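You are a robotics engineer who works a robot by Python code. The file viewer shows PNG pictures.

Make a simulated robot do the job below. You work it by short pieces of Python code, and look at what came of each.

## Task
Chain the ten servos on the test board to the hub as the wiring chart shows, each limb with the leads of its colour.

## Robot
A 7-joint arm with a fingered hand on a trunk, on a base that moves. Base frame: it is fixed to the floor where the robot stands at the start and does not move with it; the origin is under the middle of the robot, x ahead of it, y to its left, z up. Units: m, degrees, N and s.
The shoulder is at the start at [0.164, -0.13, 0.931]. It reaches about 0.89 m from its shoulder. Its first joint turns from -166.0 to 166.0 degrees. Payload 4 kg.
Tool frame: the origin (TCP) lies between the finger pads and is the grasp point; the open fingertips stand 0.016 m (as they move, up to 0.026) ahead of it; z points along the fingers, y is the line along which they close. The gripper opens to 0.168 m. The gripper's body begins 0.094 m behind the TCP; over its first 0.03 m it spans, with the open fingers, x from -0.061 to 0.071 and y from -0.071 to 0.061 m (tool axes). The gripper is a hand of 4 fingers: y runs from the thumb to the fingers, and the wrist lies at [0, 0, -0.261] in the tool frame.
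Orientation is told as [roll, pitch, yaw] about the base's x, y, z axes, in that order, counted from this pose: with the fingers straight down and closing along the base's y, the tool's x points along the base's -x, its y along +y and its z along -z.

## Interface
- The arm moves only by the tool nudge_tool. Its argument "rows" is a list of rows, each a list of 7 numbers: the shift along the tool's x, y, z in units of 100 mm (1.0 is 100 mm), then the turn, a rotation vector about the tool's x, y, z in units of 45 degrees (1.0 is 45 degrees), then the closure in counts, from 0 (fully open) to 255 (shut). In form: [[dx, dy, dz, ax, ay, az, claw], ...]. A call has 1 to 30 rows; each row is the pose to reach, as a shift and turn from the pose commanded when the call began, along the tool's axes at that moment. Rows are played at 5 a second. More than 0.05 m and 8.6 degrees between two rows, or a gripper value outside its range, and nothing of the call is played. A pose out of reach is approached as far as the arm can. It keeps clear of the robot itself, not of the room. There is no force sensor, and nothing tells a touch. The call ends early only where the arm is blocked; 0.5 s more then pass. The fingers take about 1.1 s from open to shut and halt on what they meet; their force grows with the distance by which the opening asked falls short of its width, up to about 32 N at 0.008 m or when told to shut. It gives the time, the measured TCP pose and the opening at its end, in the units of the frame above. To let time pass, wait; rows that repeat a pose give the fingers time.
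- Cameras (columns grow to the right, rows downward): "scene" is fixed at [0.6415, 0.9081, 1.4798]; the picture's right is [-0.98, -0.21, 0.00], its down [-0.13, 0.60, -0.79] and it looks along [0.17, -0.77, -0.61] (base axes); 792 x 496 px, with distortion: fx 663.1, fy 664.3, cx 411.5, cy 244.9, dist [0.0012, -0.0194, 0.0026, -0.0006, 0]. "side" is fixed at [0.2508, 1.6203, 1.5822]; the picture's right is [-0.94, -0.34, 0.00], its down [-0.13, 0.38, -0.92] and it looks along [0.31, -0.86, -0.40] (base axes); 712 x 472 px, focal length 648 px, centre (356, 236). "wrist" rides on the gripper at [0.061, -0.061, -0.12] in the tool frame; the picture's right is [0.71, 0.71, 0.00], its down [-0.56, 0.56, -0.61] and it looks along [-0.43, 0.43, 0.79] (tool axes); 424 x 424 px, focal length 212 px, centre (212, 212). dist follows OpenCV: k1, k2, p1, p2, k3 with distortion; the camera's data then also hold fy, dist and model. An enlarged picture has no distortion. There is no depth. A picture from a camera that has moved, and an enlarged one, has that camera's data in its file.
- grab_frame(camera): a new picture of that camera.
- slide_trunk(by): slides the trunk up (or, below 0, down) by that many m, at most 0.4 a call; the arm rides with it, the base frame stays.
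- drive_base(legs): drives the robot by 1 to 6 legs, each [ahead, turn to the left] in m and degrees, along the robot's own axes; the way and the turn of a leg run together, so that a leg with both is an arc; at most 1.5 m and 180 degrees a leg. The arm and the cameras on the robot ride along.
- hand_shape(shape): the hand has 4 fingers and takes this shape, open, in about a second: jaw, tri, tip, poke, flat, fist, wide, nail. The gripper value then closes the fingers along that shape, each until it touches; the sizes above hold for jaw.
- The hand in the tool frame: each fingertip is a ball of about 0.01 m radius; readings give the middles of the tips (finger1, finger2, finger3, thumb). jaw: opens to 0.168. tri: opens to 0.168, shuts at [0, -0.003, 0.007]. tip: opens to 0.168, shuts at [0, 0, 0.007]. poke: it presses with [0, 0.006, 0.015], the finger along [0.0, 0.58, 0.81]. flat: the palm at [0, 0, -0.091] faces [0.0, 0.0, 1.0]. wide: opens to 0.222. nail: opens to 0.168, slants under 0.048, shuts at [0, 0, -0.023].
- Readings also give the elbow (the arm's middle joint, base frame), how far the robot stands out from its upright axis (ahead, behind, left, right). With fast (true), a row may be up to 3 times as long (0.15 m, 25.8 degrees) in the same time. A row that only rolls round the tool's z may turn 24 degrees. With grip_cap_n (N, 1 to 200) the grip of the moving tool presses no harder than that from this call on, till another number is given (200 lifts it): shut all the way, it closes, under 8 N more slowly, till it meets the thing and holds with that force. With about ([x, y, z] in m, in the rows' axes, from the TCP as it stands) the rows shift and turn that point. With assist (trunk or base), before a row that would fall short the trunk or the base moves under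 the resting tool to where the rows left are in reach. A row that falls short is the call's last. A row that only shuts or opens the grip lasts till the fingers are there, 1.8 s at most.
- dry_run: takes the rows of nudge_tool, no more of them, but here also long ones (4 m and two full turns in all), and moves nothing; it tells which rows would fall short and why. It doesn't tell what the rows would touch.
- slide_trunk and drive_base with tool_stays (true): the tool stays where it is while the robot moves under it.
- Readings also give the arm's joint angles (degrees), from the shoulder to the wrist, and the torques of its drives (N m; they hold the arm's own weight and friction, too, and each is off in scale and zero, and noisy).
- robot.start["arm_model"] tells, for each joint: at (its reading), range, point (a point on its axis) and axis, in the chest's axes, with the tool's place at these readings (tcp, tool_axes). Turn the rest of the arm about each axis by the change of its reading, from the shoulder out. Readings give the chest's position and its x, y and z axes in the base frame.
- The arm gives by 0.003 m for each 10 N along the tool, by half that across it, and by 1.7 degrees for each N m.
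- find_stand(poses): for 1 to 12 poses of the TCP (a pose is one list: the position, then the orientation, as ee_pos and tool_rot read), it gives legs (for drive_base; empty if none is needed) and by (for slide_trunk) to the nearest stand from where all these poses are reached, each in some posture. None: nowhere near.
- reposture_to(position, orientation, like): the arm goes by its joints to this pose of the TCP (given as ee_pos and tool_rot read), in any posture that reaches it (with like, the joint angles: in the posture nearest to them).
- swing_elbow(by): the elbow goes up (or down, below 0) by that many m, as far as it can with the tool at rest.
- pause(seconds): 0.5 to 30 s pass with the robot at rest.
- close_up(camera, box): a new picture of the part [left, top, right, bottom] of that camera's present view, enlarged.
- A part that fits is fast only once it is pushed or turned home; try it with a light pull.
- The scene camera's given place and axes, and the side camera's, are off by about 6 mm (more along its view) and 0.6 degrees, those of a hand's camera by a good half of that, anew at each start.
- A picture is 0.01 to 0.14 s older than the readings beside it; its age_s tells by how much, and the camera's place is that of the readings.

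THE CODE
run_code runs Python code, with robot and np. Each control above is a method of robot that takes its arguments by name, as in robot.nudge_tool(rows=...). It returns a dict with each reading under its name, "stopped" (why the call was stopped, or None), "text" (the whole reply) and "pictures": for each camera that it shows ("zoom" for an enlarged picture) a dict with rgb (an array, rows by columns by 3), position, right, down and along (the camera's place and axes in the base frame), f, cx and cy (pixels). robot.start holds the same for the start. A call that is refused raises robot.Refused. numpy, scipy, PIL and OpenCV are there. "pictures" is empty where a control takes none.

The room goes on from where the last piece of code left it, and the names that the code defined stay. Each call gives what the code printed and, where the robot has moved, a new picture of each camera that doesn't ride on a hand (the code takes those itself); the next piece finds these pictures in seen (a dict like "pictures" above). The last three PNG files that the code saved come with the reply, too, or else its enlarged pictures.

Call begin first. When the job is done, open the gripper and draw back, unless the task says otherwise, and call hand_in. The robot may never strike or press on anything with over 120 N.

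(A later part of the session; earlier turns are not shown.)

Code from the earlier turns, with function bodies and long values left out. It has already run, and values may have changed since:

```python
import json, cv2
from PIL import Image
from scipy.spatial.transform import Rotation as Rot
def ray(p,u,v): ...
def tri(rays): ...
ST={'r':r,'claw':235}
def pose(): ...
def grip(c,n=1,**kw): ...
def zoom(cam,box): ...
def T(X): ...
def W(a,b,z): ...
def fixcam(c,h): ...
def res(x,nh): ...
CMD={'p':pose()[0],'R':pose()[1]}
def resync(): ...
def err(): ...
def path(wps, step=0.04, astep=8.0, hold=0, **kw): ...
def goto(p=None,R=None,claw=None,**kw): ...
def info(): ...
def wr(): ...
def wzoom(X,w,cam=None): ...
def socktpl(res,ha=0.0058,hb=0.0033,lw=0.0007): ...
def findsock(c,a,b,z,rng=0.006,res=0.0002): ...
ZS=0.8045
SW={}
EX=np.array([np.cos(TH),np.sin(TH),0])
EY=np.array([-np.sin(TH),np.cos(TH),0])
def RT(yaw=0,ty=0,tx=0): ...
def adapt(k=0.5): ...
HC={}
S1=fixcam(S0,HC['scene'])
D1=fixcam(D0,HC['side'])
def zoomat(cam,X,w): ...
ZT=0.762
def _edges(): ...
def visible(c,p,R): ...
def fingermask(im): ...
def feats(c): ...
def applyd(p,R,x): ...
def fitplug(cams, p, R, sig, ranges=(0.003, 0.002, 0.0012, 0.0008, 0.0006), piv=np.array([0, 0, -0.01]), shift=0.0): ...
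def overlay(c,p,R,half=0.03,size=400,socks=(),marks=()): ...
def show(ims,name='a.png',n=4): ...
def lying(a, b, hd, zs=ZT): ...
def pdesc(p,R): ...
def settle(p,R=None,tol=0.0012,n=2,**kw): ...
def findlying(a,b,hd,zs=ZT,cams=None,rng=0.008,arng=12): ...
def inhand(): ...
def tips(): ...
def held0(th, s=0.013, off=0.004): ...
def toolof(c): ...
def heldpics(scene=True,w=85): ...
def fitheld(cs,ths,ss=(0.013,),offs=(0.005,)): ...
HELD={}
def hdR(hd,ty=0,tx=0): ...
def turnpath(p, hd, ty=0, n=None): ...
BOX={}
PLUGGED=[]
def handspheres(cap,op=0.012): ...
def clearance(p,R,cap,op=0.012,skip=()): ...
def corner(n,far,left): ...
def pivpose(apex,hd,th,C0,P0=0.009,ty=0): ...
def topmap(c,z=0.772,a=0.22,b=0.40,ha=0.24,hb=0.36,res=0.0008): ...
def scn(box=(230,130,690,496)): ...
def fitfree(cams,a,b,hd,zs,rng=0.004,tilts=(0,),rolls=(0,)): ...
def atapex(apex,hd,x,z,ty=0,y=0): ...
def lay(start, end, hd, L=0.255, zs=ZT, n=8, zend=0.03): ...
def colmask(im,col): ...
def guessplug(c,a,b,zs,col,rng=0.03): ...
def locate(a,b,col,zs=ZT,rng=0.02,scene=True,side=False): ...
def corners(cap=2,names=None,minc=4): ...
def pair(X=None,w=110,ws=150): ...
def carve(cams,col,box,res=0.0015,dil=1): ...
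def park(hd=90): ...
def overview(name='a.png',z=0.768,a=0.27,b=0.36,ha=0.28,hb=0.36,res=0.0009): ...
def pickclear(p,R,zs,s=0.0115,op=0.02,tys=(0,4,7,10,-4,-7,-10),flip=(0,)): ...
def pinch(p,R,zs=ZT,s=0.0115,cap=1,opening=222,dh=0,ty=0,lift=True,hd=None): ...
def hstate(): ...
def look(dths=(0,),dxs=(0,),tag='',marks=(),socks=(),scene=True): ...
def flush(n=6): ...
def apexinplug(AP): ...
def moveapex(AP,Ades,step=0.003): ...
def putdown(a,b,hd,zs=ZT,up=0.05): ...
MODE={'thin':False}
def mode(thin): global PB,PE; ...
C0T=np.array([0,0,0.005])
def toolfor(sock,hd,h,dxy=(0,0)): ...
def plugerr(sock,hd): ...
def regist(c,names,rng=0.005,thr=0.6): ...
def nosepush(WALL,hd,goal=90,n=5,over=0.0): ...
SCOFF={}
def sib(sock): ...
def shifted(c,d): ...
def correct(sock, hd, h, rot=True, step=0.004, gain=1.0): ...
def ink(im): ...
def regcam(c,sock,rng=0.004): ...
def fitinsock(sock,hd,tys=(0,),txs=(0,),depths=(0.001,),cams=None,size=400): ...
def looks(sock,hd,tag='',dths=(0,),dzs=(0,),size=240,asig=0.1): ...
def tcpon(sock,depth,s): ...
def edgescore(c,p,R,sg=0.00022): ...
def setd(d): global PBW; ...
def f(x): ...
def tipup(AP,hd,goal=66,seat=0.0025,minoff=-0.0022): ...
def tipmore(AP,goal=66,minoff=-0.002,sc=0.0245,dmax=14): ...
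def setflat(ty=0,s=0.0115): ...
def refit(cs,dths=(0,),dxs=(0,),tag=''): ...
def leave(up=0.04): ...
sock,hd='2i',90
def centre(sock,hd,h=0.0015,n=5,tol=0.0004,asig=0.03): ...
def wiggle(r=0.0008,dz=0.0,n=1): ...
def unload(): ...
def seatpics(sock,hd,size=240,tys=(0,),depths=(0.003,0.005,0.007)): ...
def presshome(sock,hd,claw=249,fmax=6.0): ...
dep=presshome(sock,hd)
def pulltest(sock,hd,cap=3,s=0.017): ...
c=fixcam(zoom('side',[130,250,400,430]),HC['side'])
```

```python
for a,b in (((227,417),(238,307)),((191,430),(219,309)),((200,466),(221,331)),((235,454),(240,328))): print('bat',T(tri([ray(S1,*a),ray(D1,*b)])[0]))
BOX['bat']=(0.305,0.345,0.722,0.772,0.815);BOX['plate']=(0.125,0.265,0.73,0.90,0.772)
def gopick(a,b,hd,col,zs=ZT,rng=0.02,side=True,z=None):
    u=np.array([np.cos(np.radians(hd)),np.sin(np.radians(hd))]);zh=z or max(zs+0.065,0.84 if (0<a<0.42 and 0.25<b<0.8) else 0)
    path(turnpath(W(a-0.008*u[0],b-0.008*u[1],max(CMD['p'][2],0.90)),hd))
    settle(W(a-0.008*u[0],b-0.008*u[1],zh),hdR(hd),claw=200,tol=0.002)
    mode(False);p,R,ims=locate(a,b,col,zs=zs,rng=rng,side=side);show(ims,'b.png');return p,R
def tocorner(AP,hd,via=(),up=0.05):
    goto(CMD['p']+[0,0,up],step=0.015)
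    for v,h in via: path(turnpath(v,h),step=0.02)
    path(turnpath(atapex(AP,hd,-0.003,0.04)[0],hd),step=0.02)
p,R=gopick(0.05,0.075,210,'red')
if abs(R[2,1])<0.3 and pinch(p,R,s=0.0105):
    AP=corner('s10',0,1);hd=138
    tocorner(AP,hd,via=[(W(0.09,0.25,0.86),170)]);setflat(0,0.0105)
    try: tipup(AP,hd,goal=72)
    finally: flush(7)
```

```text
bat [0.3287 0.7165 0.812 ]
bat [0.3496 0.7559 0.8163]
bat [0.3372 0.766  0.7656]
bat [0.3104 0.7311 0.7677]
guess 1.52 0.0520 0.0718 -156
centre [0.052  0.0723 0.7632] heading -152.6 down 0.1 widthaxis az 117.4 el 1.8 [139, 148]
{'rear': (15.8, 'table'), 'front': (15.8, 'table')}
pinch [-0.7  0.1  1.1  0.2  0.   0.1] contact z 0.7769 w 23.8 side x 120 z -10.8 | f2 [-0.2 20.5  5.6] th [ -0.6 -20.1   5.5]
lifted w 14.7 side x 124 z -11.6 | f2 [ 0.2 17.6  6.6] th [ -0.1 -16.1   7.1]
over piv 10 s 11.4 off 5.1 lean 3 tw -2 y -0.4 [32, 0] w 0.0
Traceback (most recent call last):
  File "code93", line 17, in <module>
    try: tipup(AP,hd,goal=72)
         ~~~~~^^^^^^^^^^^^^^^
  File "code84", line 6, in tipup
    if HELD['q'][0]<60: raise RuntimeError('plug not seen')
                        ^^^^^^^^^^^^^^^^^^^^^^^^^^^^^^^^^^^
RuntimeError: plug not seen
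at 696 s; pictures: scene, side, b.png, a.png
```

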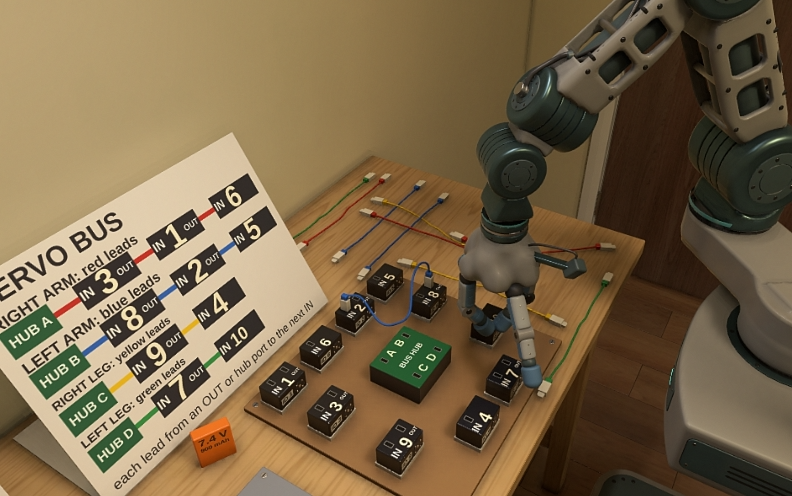

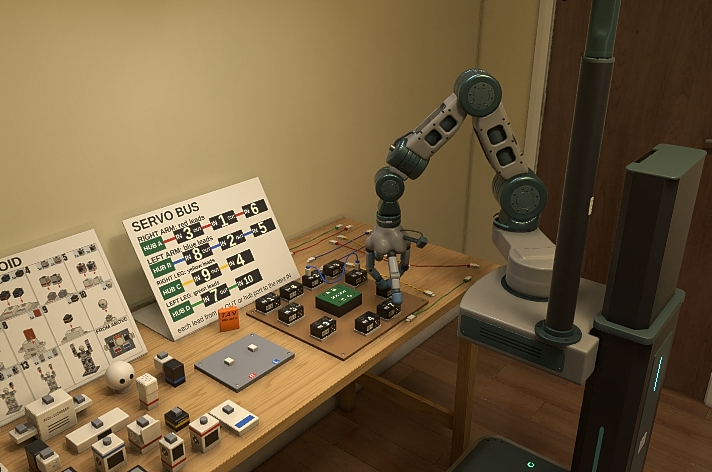

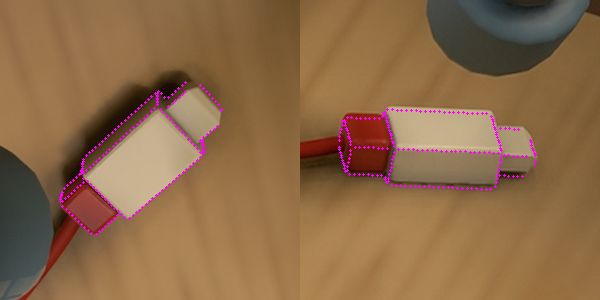

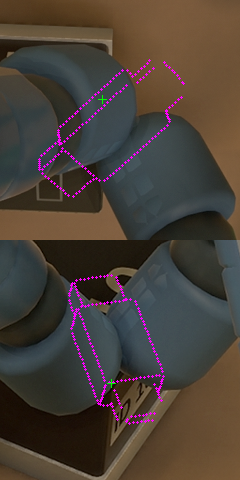

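```python
import inspect
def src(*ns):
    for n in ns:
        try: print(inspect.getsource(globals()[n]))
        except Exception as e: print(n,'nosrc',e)
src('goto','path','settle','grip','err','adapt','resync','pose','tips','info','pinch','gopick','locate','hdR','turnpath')
```

```text
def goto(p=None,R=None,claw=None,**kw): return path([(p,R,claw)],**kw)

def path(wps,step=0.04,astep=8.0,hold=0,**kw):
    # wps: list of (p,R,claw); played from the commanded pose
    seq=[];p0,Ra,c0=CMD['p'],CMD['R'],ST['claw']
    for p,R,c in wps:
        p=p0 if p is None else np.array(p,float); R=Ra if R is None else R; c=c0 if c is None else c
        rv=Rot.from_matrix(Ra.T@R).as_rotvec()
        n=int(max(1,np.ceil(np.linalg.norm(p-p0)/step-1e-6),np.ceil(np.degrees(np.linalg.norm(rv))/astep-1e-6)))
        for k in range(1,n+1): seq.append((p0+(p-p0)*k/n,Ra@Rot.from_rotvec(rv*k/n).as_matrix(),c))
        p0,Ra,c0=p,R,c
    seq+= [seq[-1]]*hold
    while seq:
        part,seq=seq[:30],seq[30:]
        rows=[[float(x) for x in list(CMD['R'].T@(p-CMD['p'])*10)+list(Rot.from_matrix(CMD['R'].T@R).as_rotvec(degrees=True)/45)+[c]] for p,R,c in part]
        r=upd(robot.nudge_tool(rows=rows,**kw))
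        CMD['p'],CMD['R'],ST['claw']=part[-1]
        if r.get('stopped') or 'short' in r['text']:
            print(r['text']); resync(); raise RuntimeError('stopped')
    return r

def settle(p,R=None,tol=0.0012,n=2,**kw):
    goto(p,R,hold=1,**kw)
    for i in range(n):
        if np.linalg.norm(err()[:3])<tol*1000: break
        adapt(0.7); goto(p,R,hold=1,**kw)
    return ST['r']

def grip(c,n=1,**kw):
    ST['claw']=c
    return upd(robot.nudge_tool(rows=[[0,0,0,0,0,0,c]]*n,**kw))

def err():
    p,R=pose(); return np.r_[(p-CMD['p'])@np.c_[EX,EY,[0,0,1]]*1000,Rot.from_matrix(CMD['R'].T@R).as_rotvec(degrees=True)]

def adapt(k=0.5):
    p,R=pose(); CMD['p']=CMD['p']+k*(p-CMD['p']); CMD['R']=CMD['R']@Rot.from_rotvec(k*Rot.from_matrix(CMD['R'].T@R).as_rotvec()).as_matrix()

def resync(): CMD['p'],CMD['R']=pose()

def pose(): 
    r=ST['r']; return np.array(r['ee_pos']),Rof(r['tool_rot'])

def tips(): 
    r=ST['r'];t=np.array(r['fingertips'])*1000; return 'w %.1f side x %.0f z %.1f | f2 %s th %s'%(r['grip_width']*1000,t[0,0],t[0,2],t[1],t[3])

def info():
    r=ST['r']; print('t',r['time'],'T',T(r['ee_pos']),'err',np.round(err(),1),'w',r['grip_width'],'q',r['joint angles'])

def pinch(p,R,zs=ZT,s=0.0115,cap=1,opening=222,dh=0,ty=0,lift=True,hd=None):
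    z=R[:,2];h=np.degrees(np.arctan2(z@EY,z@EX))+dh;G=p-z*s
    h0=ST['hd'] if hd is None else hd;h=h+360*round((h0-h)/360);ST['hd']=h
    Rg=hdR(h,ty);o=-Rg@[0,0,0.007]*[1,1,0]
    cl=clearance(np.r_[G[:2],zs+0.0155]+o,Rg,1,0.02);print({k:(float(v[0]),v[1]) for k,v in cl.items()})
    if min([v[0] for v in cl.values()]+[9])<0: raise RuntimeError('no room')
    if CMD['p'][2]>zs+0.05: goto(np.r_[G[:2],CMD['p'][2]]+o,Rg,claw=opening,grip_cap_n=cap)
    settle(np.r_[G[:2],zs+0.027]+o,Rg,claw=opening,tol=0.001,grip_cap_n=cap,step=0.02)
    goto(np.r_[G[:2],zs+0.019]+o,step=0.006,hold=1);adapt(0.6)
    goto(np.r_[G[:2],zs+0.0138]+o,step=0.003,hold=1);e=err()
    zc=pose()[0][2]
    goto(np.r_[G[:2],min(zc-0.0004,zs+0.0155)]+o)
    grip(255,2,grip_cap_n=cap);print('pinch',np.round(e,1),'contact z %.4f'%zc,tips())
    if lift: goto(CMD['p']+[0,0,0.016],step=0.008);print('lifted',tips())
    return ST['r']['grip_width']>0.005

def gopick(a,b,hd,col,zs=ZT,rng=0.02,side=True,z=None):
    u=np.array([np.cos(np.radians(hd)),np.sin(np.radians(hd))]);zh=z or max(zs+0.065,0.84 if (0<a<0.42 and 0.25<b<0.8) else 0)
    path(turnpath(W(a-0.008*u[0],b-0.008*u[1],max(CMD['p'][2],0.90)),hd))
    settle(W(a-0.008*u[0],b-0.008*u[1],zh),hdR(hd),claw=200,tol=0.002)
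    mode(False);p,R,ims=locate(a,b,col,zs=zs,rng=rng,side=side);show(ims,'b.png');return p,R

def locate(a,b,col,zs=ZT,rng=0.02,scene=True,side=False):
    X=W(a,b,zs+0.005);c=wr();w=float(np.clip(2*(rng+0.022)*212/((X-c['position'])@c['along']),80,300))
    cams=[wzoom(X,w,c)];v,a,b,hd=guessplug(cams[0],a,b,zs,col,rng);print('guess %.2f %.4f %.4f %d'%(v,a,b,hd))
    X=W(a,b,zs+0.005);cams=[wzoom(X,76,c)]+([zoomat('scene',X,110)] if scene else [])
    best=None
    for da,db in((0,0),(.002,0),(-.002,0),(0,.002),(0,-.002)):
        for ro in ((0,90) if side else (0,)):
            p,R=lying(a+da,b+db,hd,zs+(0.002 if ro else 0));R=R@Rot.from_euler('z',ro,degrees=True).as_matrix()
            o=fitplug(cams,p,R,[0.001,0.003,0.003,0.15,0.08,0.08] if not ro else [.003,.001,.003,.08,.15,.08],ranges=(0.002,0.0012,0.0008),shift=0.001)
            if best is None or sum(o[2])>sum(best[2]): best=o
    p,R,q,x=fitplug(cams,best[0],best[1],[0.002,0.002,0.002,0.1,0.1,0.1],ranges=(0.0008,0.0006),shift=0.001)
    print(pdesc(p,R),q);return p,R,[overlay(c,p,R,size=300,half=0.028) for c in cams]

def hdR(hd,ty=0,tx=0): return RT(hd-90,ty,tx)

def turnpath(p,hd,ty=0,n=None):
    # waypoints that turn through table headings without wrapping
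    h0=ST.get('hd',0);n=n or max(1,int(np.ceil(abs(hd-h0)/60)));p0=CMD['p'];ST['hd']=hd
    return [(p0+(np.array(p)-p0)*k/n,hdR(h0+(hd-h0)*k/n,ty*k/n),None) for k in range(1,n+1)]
at 696 s; pictures: none, as the robot has not moved
```

```python
goto(CMD['p']+[0,0,0.09],step=0.02)
park(90)
overview('a.png')
info()
```

```text
t 700.1 T [0.0999 0.131  0.9702] err [-0.1  1.   0.2 -0.1 -0.1  0.2] w 0.0 q [71.6, -64.9, -3.4, 120.3, 0.5, 63.0, -6.8]
at 700 s; pictures: scene, side, a.png
```

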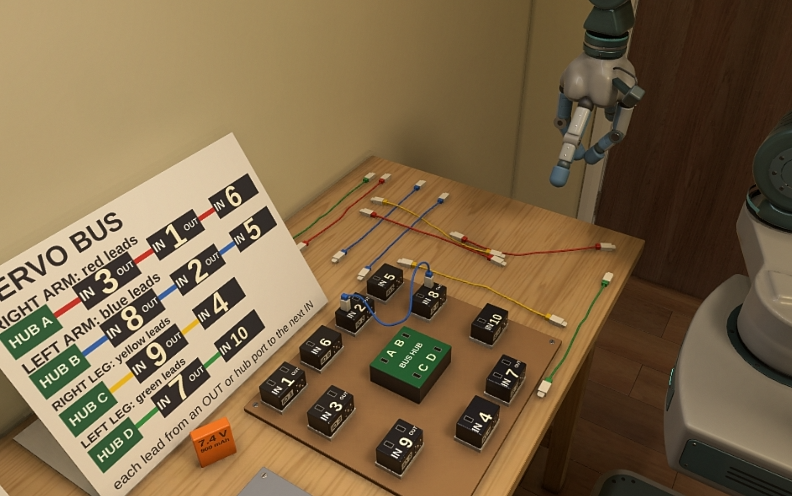

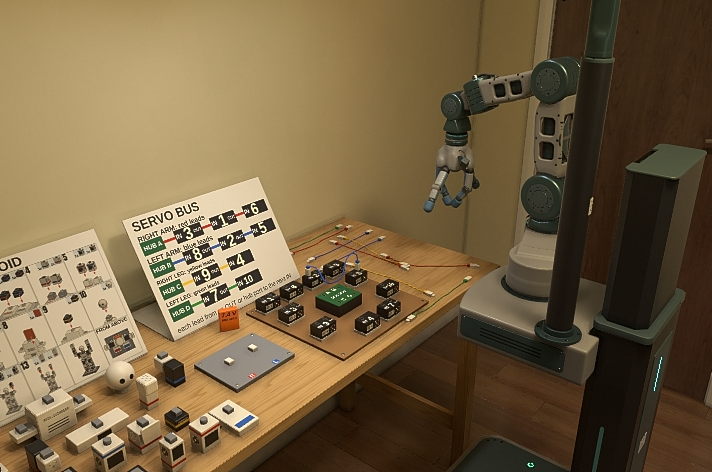

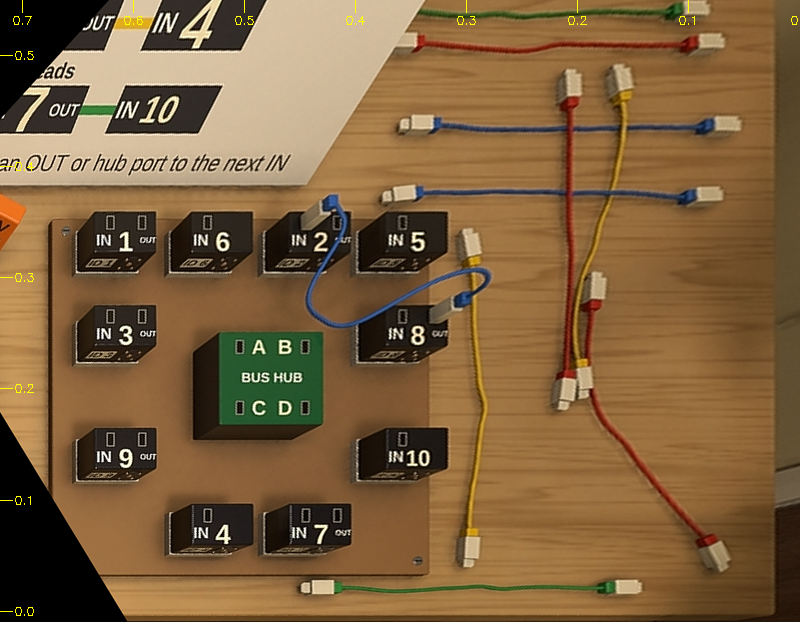

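```python
def pinch(p,R,zs=ZT,s=0.0115,cap=1,opening=222,dh=0,ty=0,lift=True,hd=None):
    z=R[:,2];h=np.degrees(np.arctan2(z@EY,z@EX))+dh;G=p-z*s
    h0=ST['hd'] if hd is None else hd;h=h+360*round((h0-h)/360);ST['hd']=h
    Rg=hdR(h,ty);o=-Rg@[0,0,0.007]*[1,1,0]
    cl=clearance(np.r_[G[:2],zs+0.0155]+o,Rg,1,0.02);print({k:(float(v[0]),v[1]) for k,v in cl.items()})
    if min([v[0] for v in cl.values()]+[9])<0: raise RuntimeError('no room')
    if CMD['p'][2]>zs+0.05: goto(np.r_[G[:2],CMD['p'][2]]+o,Rg,claw=opening,grip_cap_n=cap)
    settle(np.r_[G[:2],zs+0.027]+o,Rg,claw=opening,tol=0.001,grip_cap_n=cap,step=0.02)
    goto(np.r_[G[:2],zs+0.019]+o,step=0.006,hold=1);adapt(0.6)
    goto(np.r_[G[:2],zs+0.0138]+o,step=0.003,hold=1);e=err()
    zc=pose()[0][2]
    goto(np.r_[G[:2],min(zc-0.0004,zs+0.0155)]+o)
    grip(255,2,grip_cap_n=cap);print('pinch',np.round(e,1),'contact z %.4f'%zc,tips())
    wmax=0.0085 if MODE['thin'] else 0.0128
    for i in range(6):
        if ST['r']['grip_width']<wmax: break
        goto(CMD['p']+[0,0,0.0004],hold=2);print('  up',tips())
    if ST['r']['grip_width']>=wmax: raise RuntimeError('not closed')
    if lift: goto(CMD['p']+[0,0,0.016],step=0.008);print('lifted',tips())
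    if ST['r']['grip_width']<(0.002 if MODE['thin'] else 0.007): raise RuntimeError('missed')
    return True
p,R=gopick(0.052,0.072,207,'r' if 'r' in inspect.getsource(colmask) and "'r'" in inspect.getsource(colmask) else 'red')
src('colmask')
```

```text
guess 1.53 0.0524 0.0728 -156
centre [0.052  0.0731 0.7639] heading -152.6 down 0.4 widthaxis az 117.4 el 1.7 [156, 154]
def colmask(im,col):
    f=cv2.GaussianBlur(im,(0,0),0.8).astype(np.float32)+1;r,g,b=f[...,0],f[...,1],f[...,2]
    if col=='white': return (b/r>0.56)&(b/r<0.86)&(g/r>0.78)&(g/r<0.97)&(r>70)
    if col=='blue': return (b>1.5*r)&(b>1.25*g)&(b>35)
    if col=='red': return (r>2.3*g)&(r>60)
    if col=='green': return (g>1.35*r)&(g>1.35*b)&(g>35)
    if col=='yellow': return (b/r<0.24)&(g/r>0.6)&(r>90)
at 706 s; pictures: scene, side, b.png
```

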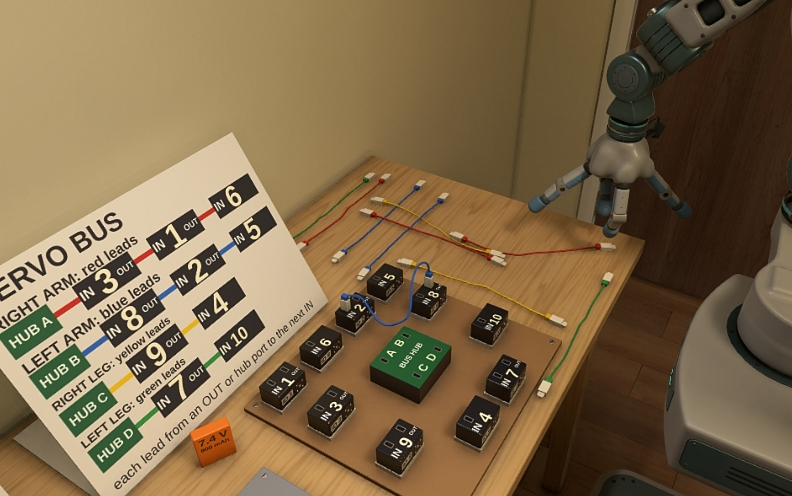

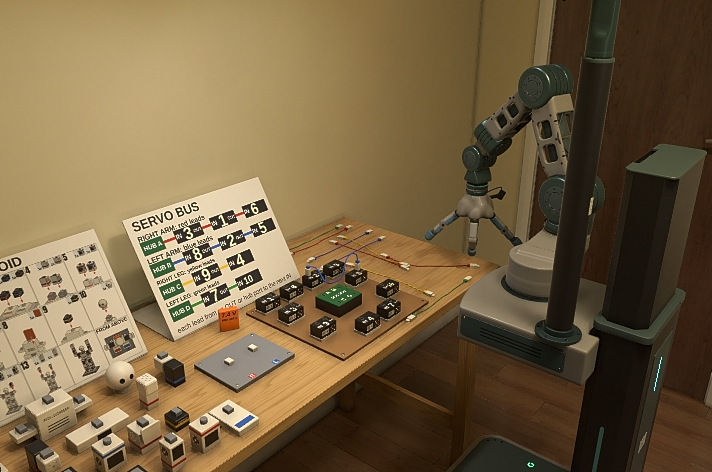

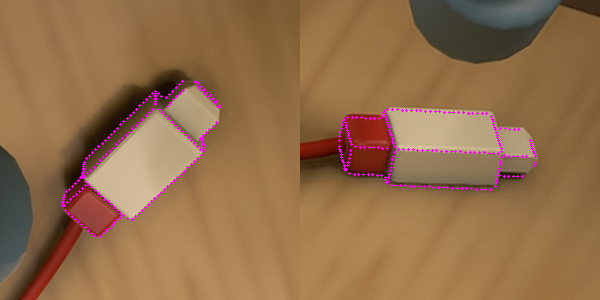

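```python
ok=pinch(p,R,s=0.0105,cap=1,opening=222)
setflat(0,0.0105);look((0,10,-10),tag='lifted');flush()
```

```text
{'rear': (15.8, 'table'), 'front': (15.8, 'table')}
pinch [-0.7 -0.8  2.6 -0.   0.1 -0.1] contact z 0.7784 w 11.3 side x 122 z -10.3 | f2 [-0.3 16.6  5.9] th [  0.  -12.9   7.2]
lifted w 11.3 side x 122 z -10.3 | f2 [-0.3 16.6  5.9] th [  0.  -12.9   7.2]
lifted piv -2 s 10.1 off 9.5 lean -3 tw -1 y -1.8 [104, 71] w 11.3
at 713 s; pictures: scene, side, a.png
```

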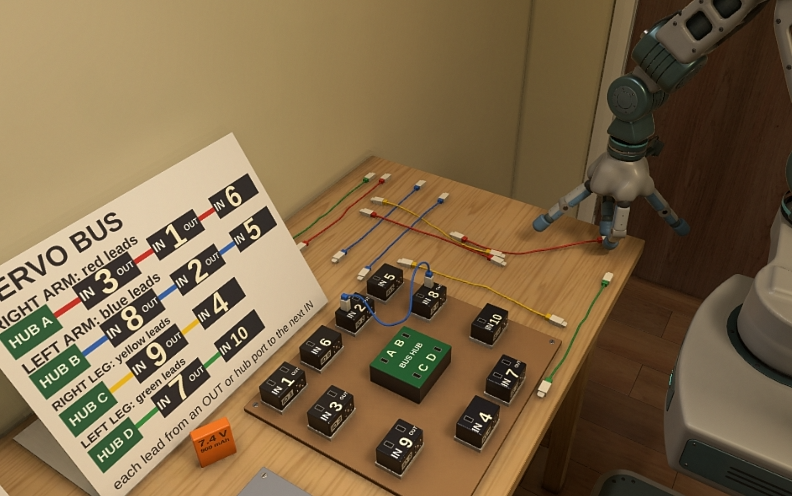

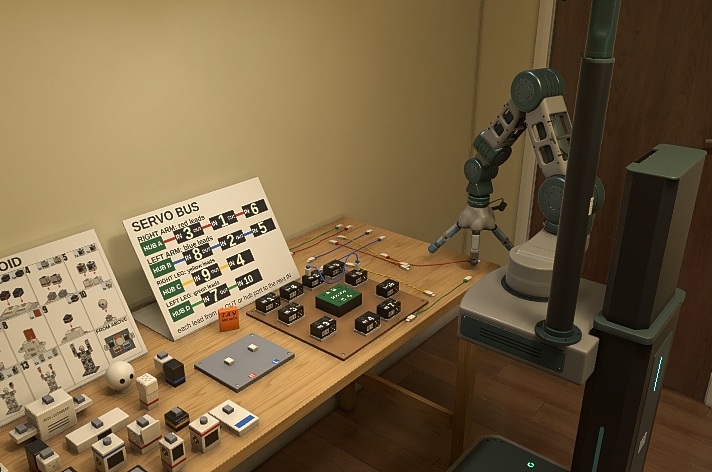

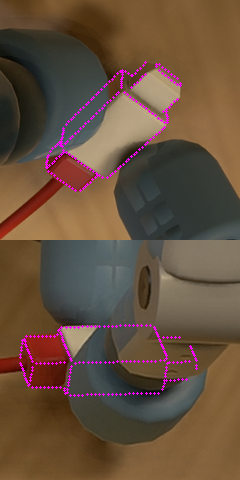

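```python
AP=corner('s10',0,1);hd=138
tocorner(AP,hd,via=[(W(0.075,0.16,0.89),180),(W(0.085,0.28,0.89),150)])
print(tips())
setflat(0,0.0105)
look((0,10,-10),tag='above',marks=[AP]);flush()
```

```text
w 11.4 side x 122 z -10.3 | f2 [-0.3 16.6  5.9] th [  0.  -12.9   7.2]
above piv -7 s 10.6 off 8.0 lean -2 tw 2 y -1.2 [93, 100] w 11.4
at 720 s; pictures: scene, side, a.png
```

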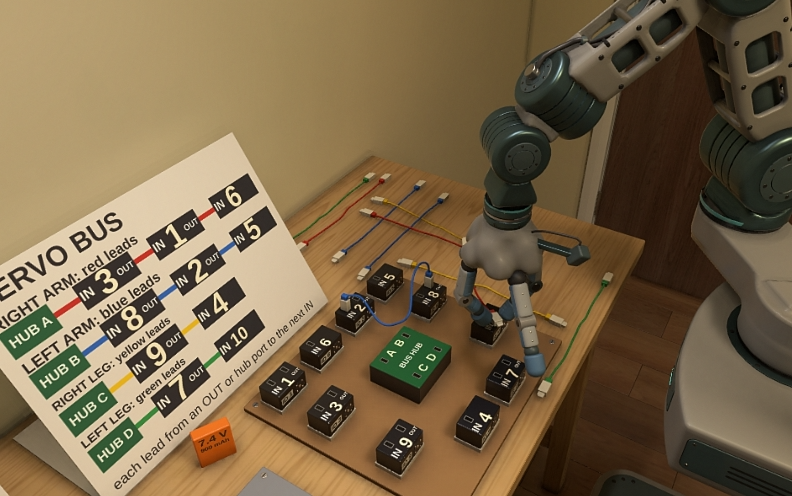

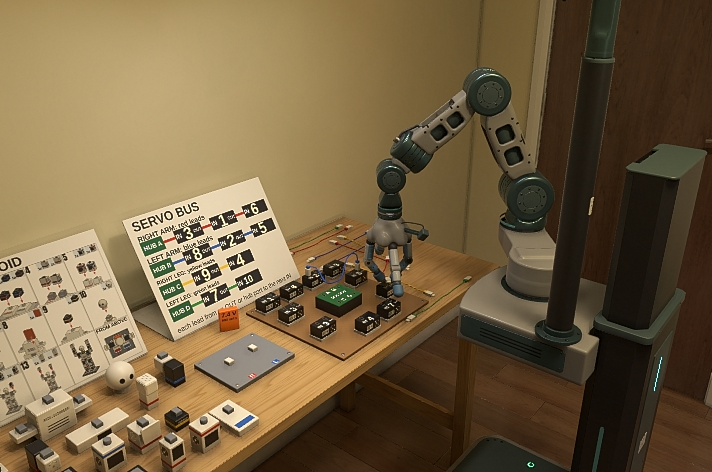

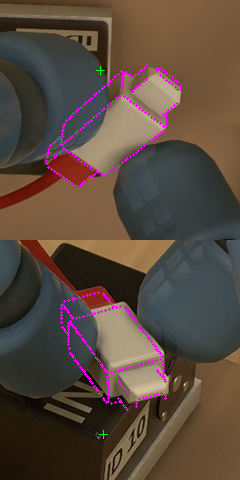

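```python
try:
    tipup(AP,hd,goal=70)
finally:
    flush(8)
```

```text
over piv -4 s 10.1 off 9.0 lean -3 tw -0 y -1.6 [80, 100] w 11.1
seat piv 3 s 10.5 off 8.7 lean -3 tw -3 y -1.4 [108, 97] w 11.2
seat piv 10 s 11.0 off 6.7 lean -2 tw 4 y -2.4 [95, 115] w 10.6
seat piv 12 s 11.2 off 5.4 lean -1 tw -0 y -2.1 [100, 106] w 11.0
seat piv 19 s 11.6 off 4.1 lean -1 tw -3 y -1.8 [108, 126] w 11.1
tip piv 27 s 11.6 off 3.7 lean 1 tw -5 y -1.2 [122, 119] w 10.8
tip piv 33 s 11.7 off 1.6 lean 1 tw 0 y -1.6 [91, 97] w 10.4
tip piv 39 s 12.2 off 1.1 lean 2 tw 2 y -2.0 [85, 101] w 10.5
tip piv 41 s 12.5 off -1.9 lean 1 tw -1 y -1.8 [115, 129] w 10.5
tip piv 44 s 12.8 off -3.9 lean -2 tw 1 y -1.1 [27, 0] w 4.2
Traceback (most recent call last):
  File "code104", line 2, in <module>
    tipup(AP,hd,goal=70)
    ~~~~~^^^^^^^^^^^^^^^
  File "code84", line 17, in tipup
    tipmore(AP,goal,minoff,sc)
    ~~~~~~~^^^^^^^^^^^^^^^^^^^
  File "code84", line 26, in tipmore
    if HELD['q'][0]<55: raise RuntimeError('plug lost?')
                        ^^^^^^^^^^^^^^^^^^^^^^^^^^^^^^^^
RuntimeError: plug lost?
at 733 s; pictures: scene, side, a.png
```

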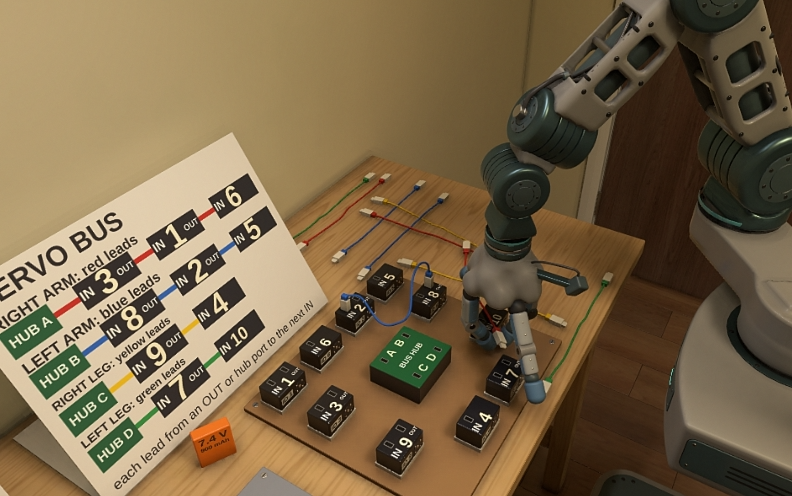

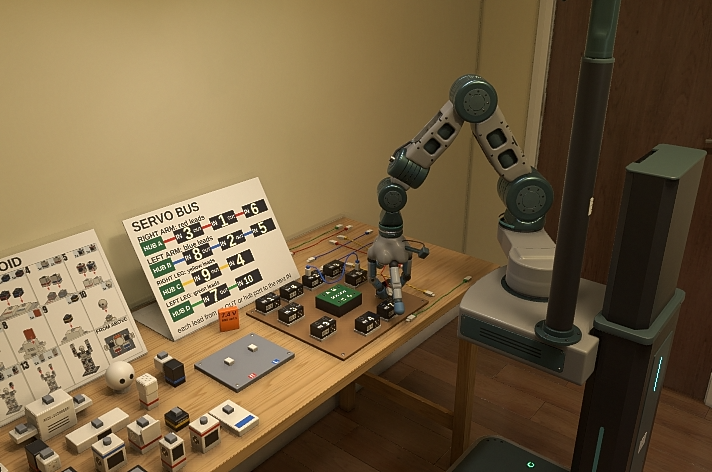

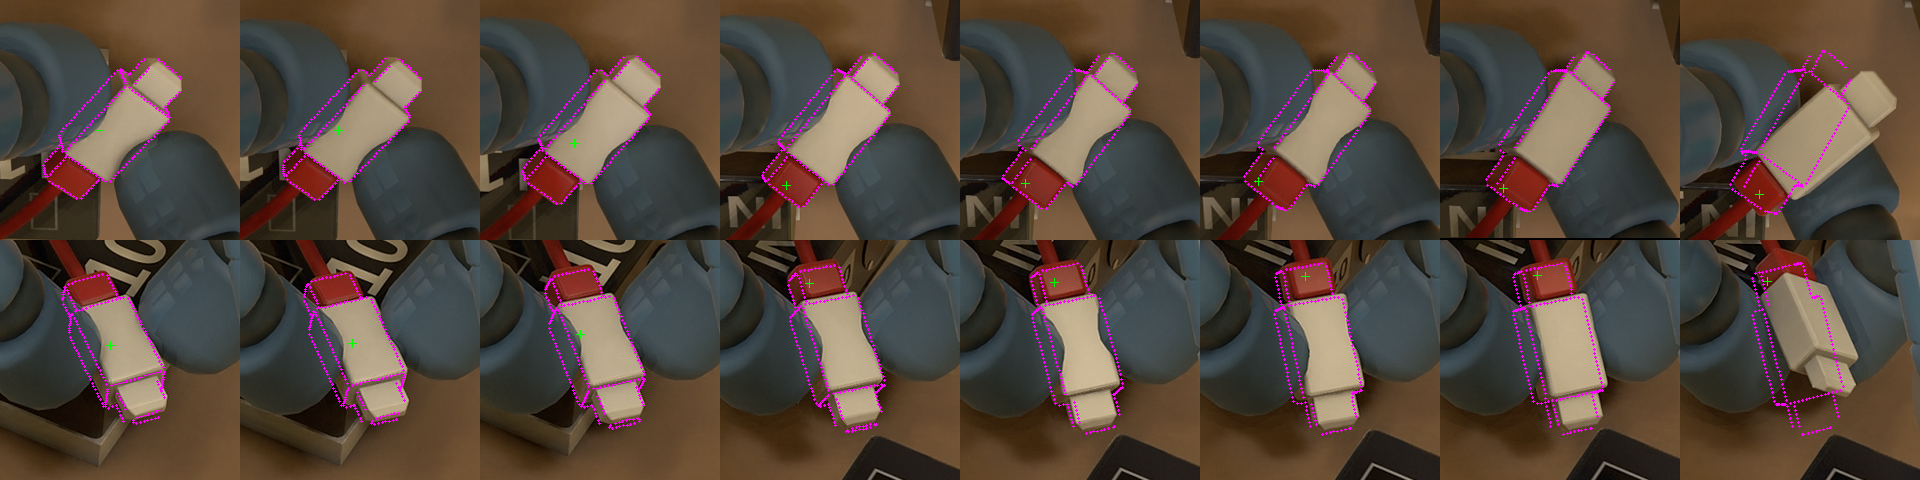

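```python
ims=pair(w=150,ws=200);ims.append(cv2.resize(zoomat('side',pose()[0],90)['rgb'][:,120:592],(320,320)))
show([cv2.resize(i,(480,480)) for i in ims],n=3);print(tips());info()
```

```text
w 4.2 side x 122 z -11.2 | f2 [ 0.1 13.1  6. ] th [ 0.2 -9.5  5. ]
t 732.9 T [0.107  0.4079 0.8006] err [ 0.1 -0.7  0.3 -0.1 -0.   0. ] w 0.0042 q [49.3, -90.0, 24.4, 124.9, -0.1, 30.7, -7.0]
at 733 s; pictures: a.png
```

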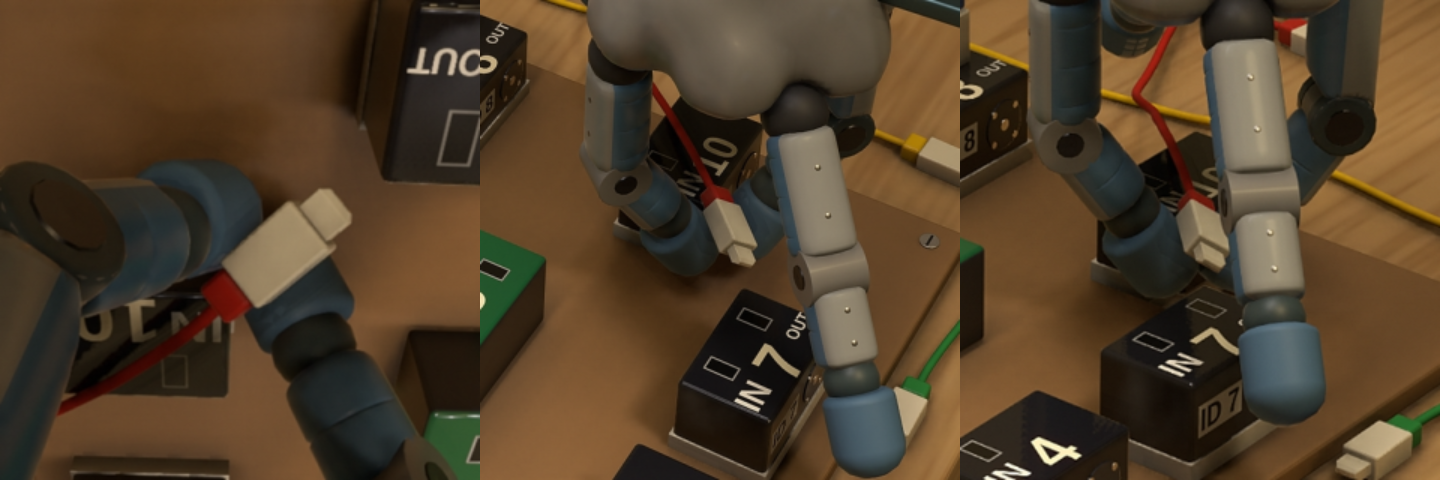

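```python
I=[]
for c in (243,236,228):
    grip(c,2,grip_cap_n=1);print(tips());I+=pair(w=130,ws=170)
show(I[0::2]+I[1::2],n=3)
```

```text
w 8.0 side x 124 z -12.6 | f2 [-0.1 13.8  7. ] th [  0.6 -13.5   7.1]
w 12.8 side x 124 z -12.6 | f2 [-0.1 16.1  6.5] th [  0.3 -16.7   6.8]
w 17.7 side x 124 z -12.6 | f2 [-0.7 17.9  6.9] th [ -0.3 -18.1   7.3]
at 736 s; pictures: scene, side, a.png
```

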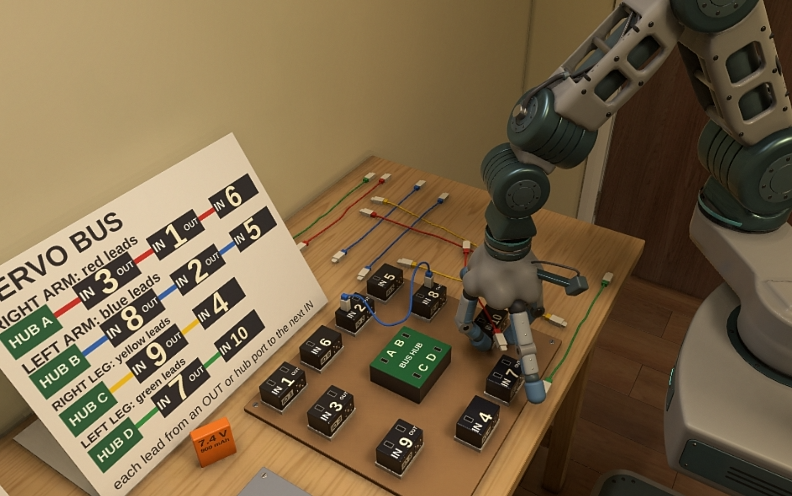

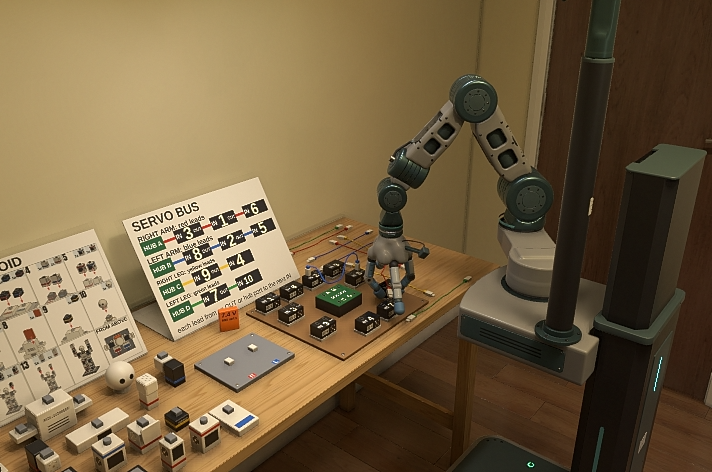

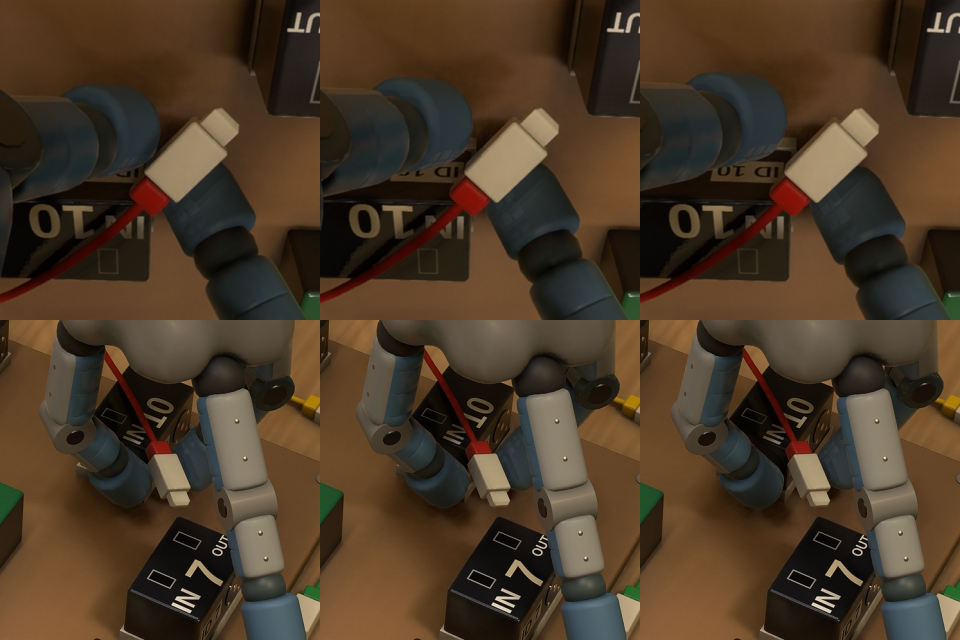

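```python
grip(218,2,grip_cap_n=1)
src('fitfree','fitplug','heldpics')
c0=wr();X=AP+CMD['R']@[0.014,0,0];cams=[wzoom(X,100,c0),zoomat('scene',X,125)]
best=None
for dh in (-12,-4,4):
  for dn in (0,15,30):
    for dx in (0.022,0.027):
      for ro in (-15,0,15):
        _,R=lying(0,0,138+dh);R=R@Rot.from_euler('y',-dn,degrees=True).as_matrix()
        if R[2,2]>0.01: R=lying(0,0,138+dh)[1]@Rot.from_euler('y',dn,degrees=True).as_matrix()
        R=R@Rot.from_euler('z',ro,degrees=True).as_matrix()
        p=AP+R[:,0]*0.0033+R[:,2]*dx
        o=fitplug(cams,p,R,[0.004]*3+[0.2]*3,ranges=(0.003,0.002,0.0012,0.0008),shift=0.001)
        if best is None or sum(o[2])>sum(best[2]): best=o
p,R,q,x=fitplug(cams,best[0],best[1],[0.003]*3+[0.2]*3,ranges=(0.001,0.0007,0.0006),shift=0.001)
print(pdesc(p,R),q,T(AP))
show([overlay(c,p,R,size=400,half=0.028,marks=[AP]) for c in cams],n=2)
```

```text
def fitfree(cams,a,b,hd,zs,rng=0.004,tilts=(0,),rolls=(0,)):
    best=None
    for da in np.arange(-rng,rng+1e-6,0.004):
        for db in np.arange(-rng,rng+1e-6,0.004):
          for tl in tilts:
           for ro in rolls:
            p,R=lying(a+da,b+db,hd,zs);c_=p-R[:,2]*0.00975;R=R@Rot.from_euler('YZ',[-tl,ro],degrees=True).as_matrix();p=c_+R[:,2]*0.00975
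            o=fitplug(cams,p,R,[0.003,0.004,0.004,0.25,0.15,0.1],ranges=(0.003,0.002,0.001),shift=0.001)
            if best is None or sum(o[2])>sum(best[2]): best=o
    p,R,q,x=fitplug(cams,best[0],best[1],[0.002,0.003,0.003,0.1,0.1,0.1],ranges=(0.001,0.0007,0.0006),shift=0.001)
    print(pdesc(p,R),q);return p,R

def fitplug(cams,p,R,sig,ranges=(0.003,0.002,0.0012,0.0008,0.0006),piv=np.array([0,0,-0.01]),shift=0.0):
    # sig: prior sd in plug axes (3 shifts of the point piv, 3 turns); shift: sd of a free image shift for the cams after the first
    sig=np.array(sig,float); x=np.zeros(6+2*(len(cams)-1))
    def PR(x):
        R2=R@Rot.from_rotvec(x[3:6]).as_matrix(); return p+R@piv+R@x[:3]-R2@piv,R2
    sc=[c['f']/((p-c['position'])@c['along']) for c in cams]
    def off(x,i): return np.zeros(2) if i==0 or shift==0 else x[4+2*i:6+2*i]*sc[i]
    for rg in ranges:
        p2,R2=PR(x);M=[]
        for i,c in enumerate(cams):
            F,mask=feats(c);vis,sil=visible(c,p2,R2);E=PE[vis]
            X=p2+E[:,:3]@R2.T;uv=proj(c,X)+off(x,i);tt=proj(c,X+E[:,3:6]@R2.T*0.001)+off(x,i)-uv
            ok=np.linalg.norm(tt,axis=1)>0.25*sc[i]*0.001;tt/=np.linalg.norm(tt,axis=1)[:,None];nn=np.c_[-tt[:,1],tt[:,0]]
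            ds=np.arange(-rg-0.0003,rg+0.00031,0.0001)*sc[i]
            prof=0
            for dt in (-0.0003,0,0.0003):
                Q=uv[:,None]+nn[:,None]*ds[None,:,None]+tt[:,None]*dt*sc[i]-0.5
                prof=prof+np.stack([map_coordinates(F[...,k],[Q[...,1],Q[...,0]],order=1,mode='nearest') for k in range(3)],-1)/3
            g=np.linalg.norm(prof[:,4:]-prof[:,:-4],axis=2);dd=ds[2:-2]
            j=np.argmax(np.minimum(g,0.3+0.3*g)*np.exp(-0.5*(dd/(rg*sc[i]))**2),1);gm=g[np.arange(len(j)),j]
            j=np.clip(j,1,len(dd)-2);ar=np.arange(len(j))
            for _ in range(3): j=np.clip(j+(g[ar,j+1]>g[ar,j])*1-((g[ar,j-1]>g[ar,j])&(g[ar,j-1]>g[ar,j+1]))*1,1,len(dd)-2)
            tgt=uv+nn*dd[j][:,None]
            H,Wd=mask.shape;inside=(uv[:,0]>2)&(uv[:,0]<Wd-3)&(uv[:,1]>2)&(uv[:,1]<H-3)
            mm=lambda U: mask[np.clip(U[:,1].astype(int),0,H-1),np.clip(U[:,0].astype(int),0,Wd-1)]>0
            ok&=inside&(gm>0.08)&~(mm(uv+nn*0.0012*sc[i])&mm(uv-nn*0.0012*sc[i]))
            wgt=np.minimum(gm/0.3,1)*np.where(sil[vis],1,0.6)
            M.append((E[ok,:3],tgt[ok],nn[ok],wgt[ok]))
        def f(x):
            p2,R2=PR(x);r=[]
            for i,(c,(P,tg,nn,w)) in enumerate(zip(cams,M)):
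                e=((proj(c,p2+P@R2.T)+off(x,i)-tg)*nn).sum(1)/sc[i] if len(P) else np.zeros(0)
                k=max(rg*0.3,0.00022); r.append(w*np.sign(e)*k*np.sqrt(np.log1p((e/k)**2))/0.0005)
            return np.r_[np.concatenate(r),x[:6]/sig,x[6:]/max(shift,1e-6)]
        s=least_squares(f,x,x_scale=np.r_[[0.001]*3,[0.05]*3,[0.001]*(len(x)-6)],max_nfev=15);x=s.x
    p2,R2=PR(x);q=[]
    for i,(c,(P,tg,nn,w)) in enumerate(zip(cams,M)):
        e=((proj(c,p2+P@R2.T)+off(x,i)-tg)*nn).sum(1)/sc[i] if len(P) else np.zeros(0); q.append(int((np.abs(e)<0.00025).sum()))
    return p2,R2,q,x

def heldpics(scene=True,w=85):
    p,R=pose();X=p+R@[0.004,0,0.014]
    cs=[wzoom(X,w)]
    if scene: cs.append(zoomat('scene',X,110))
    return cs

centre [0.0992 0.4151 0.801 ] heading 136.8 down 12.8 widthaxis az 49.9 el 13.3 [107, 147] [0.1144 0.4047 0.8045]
at 737 s; pictures: scene, side, a.png
```

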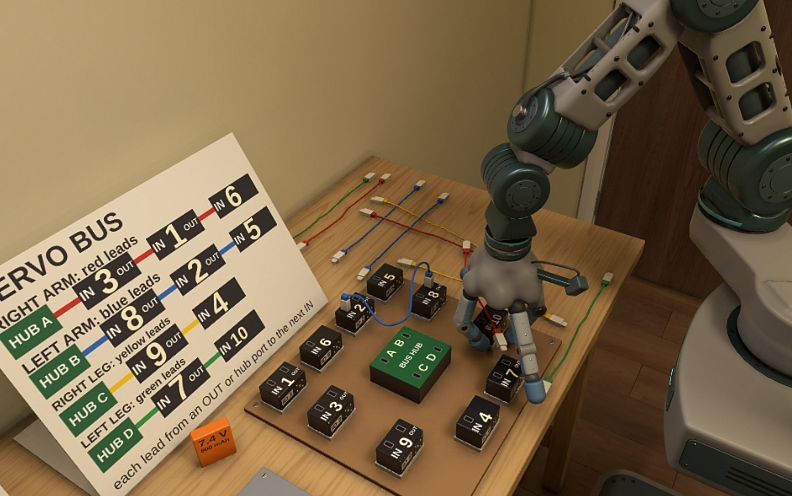

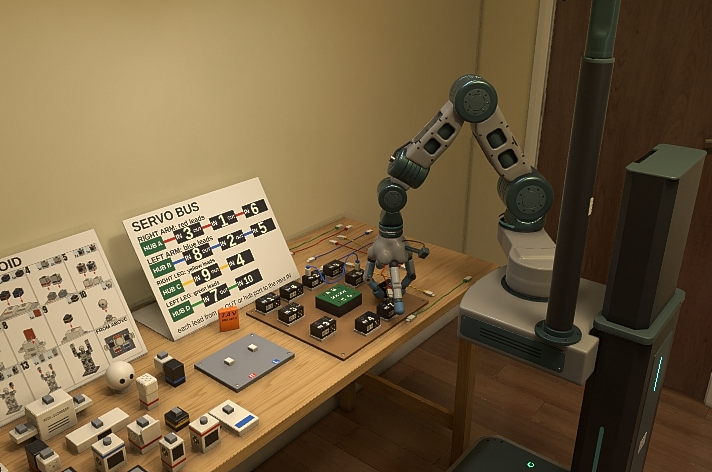

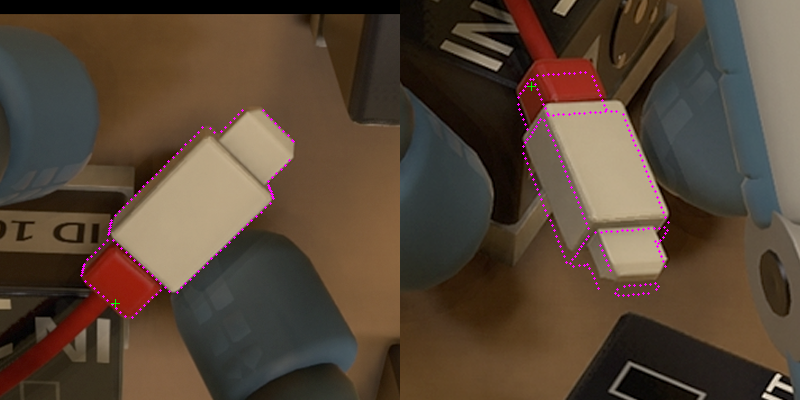

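```python
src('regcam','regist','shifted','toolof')
X=AP+CMD['R']@[0.004,0,0];cw=wzoom(X,130,c0);cs=zoomat('scene',X,125)
dw=regcam(cw,'10i');ds=regcam(cs,'10i',0.003);print(dw,ds,SCOFF)
cams=[shifted(cams[0],dw if dw is not None else np.zeros(3)),shifted(cams[1],ds if ds is not None else np.zeros(3))]
best=None
for dz in (0,0.002,0.004):
    o=fitplug(cams,p+[0,0,dz],R,[0.003]*3+[0.2]*3,ranges=(0.002,0.0012,0.0008,0.0006),shift=0.0004)
    print(pdesc(o[0],o[1]),o[2])
    if best is None or sum(o[2])>sum(best[2]): best=o
p,R=best[:2]
show([overlay(c,p,R,size=400,half=0.028,marks=[AP]) for c in cams],n=2)
```

```text
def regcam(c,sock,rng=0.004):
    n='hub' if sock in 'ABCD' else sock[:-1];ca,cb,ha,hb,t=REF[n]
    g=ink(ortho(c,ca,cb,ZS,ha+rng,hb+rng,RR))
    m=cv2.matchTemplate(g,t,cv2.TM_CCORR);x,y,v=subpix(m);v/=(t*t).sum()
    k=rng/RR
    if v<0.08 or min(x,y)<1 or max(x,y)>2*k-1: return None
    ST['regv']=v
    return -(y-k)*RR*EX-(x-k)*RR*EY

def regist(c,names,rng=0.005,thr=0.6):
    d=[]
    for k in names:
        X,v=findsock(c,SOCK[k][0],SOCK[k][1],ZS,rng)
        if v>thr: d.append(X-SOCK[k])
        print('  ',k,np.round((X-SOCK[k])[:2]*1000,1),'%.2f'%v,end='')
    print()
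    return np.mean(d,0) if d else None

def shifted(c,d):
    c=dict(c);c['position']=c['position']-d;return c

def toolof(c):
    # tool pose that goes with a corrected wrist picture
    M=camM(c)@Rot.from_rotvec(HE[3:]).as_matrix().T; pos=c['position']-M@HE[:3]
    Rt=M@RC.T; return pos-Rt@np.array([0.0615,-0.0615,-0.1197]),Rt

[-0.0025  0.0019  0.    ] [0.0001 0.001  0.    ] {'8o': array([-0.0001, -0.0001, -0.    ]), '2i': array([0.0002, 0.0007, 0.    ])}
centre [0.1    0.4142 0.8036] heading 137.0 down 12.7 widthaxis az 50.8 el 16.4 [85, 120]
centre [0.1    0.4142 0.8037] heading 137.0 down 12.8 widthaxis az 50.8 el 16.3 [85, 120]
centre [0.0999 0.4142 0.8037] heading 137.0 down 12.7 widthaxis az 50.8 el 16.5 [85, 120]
at 737 s; pictures: a.png
```

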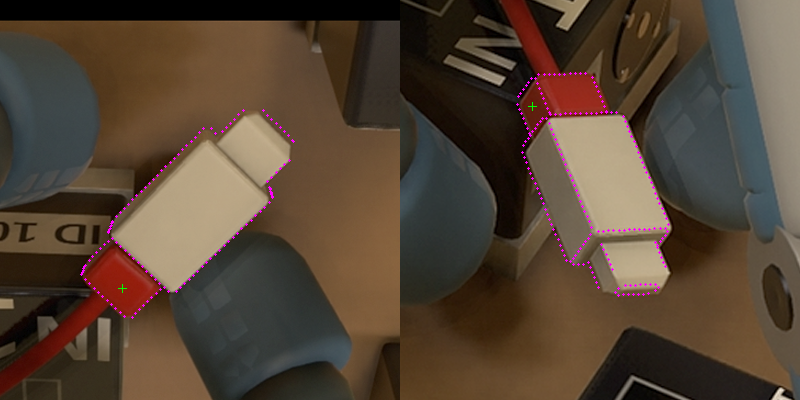

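```python
pt,Rt=toolof(cams[0]);G=p-R[:,2]*0.012+R[:,0]*0.0015
d=G-(pt+Rt@C0T);print(np.round(d*1000,1))
goto(CMD['p']+d,step=0.004,hold=2)
grip(255,2,grip_cap_n=1);print(tips())
goto(CMD['p']+[0,0,0.010],step=0.005,hold=1)
HELD['p'],HELD['R']=held0(13,0.012,0.0015)
def heldpics(scene=True,w=85):
    p,R=pose();X=p+R@[0.004,0,0.014];c0=wr()
    cs=[wzoom(X,w,c0)]
    if scene: cs.append(zoomat('scene',X,110))
    k=ST.get('reg')
    if k:
        dw=regcam(wzoom(SW[k],130,c0),k)
        if dw is not None: cs[0]=shifted(cs[0],dw)
        ST['dw']=dw
        if scene: cs[1]=shifted(cs[1],SCOFF.get(k,np.array([0,0.0005,0])))
    return cs
SCOFF['10i']=ds;ST['reg']='10i'
look((0,10,-10),tag='regrip',marks=[AP]);print(ST['dw'])
for c,cap in ((255,2),(255,3),(243,2),(241,200),(244,200)):
    grip(c,2,grip_cap_n=cap);print(c,cap,tips())
look((0,10,-10),tag='test',marks=[AP]);flush()
```

```text
[-5.6  8.4 10.5]
w 10.4 side x 122 z -12.4 | f2 [ 0.2 15.   6.7] th [ -0.1 -14.7   6.2]
regrip piv 11 s 10.6 off 3.7 lean 1 tw -9 y -0.2 [127, 119] w 10.4
[-0.0009  0.0012  0.    ]
255 2 w 10.5 side x 121 z -9.7 | f2 [ 0.2 15.   6.7] th [ -0.1 -14.7   6.2]
255 3 w 9.9 side x 118 z -7.9 | f2 [ 0.2 15.   6.7] th [  0.  -14.3   6.6]
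243 2 w 9.8 side x 118 z -6.7 | f2 [ 0.2 15.   6.7] th [  0.  -14.3   6.6]
241 200 w 8.3 side x 116 z -6.8 | f2 [ 0.6 16.1  8.5] th [  0.  -14.3   6.6]
244 200 w 9.9 side x 109 z -0.9 | f2 [ 0.  13.9  7.1] th [ -0.3 -11.8   5.7]
test piv 9 s 10.4 off 2.7 lean 0 tw -2 y -0.9 [95, 93] w 9.9
at 745 s; pictures: scene, side, a.png
```

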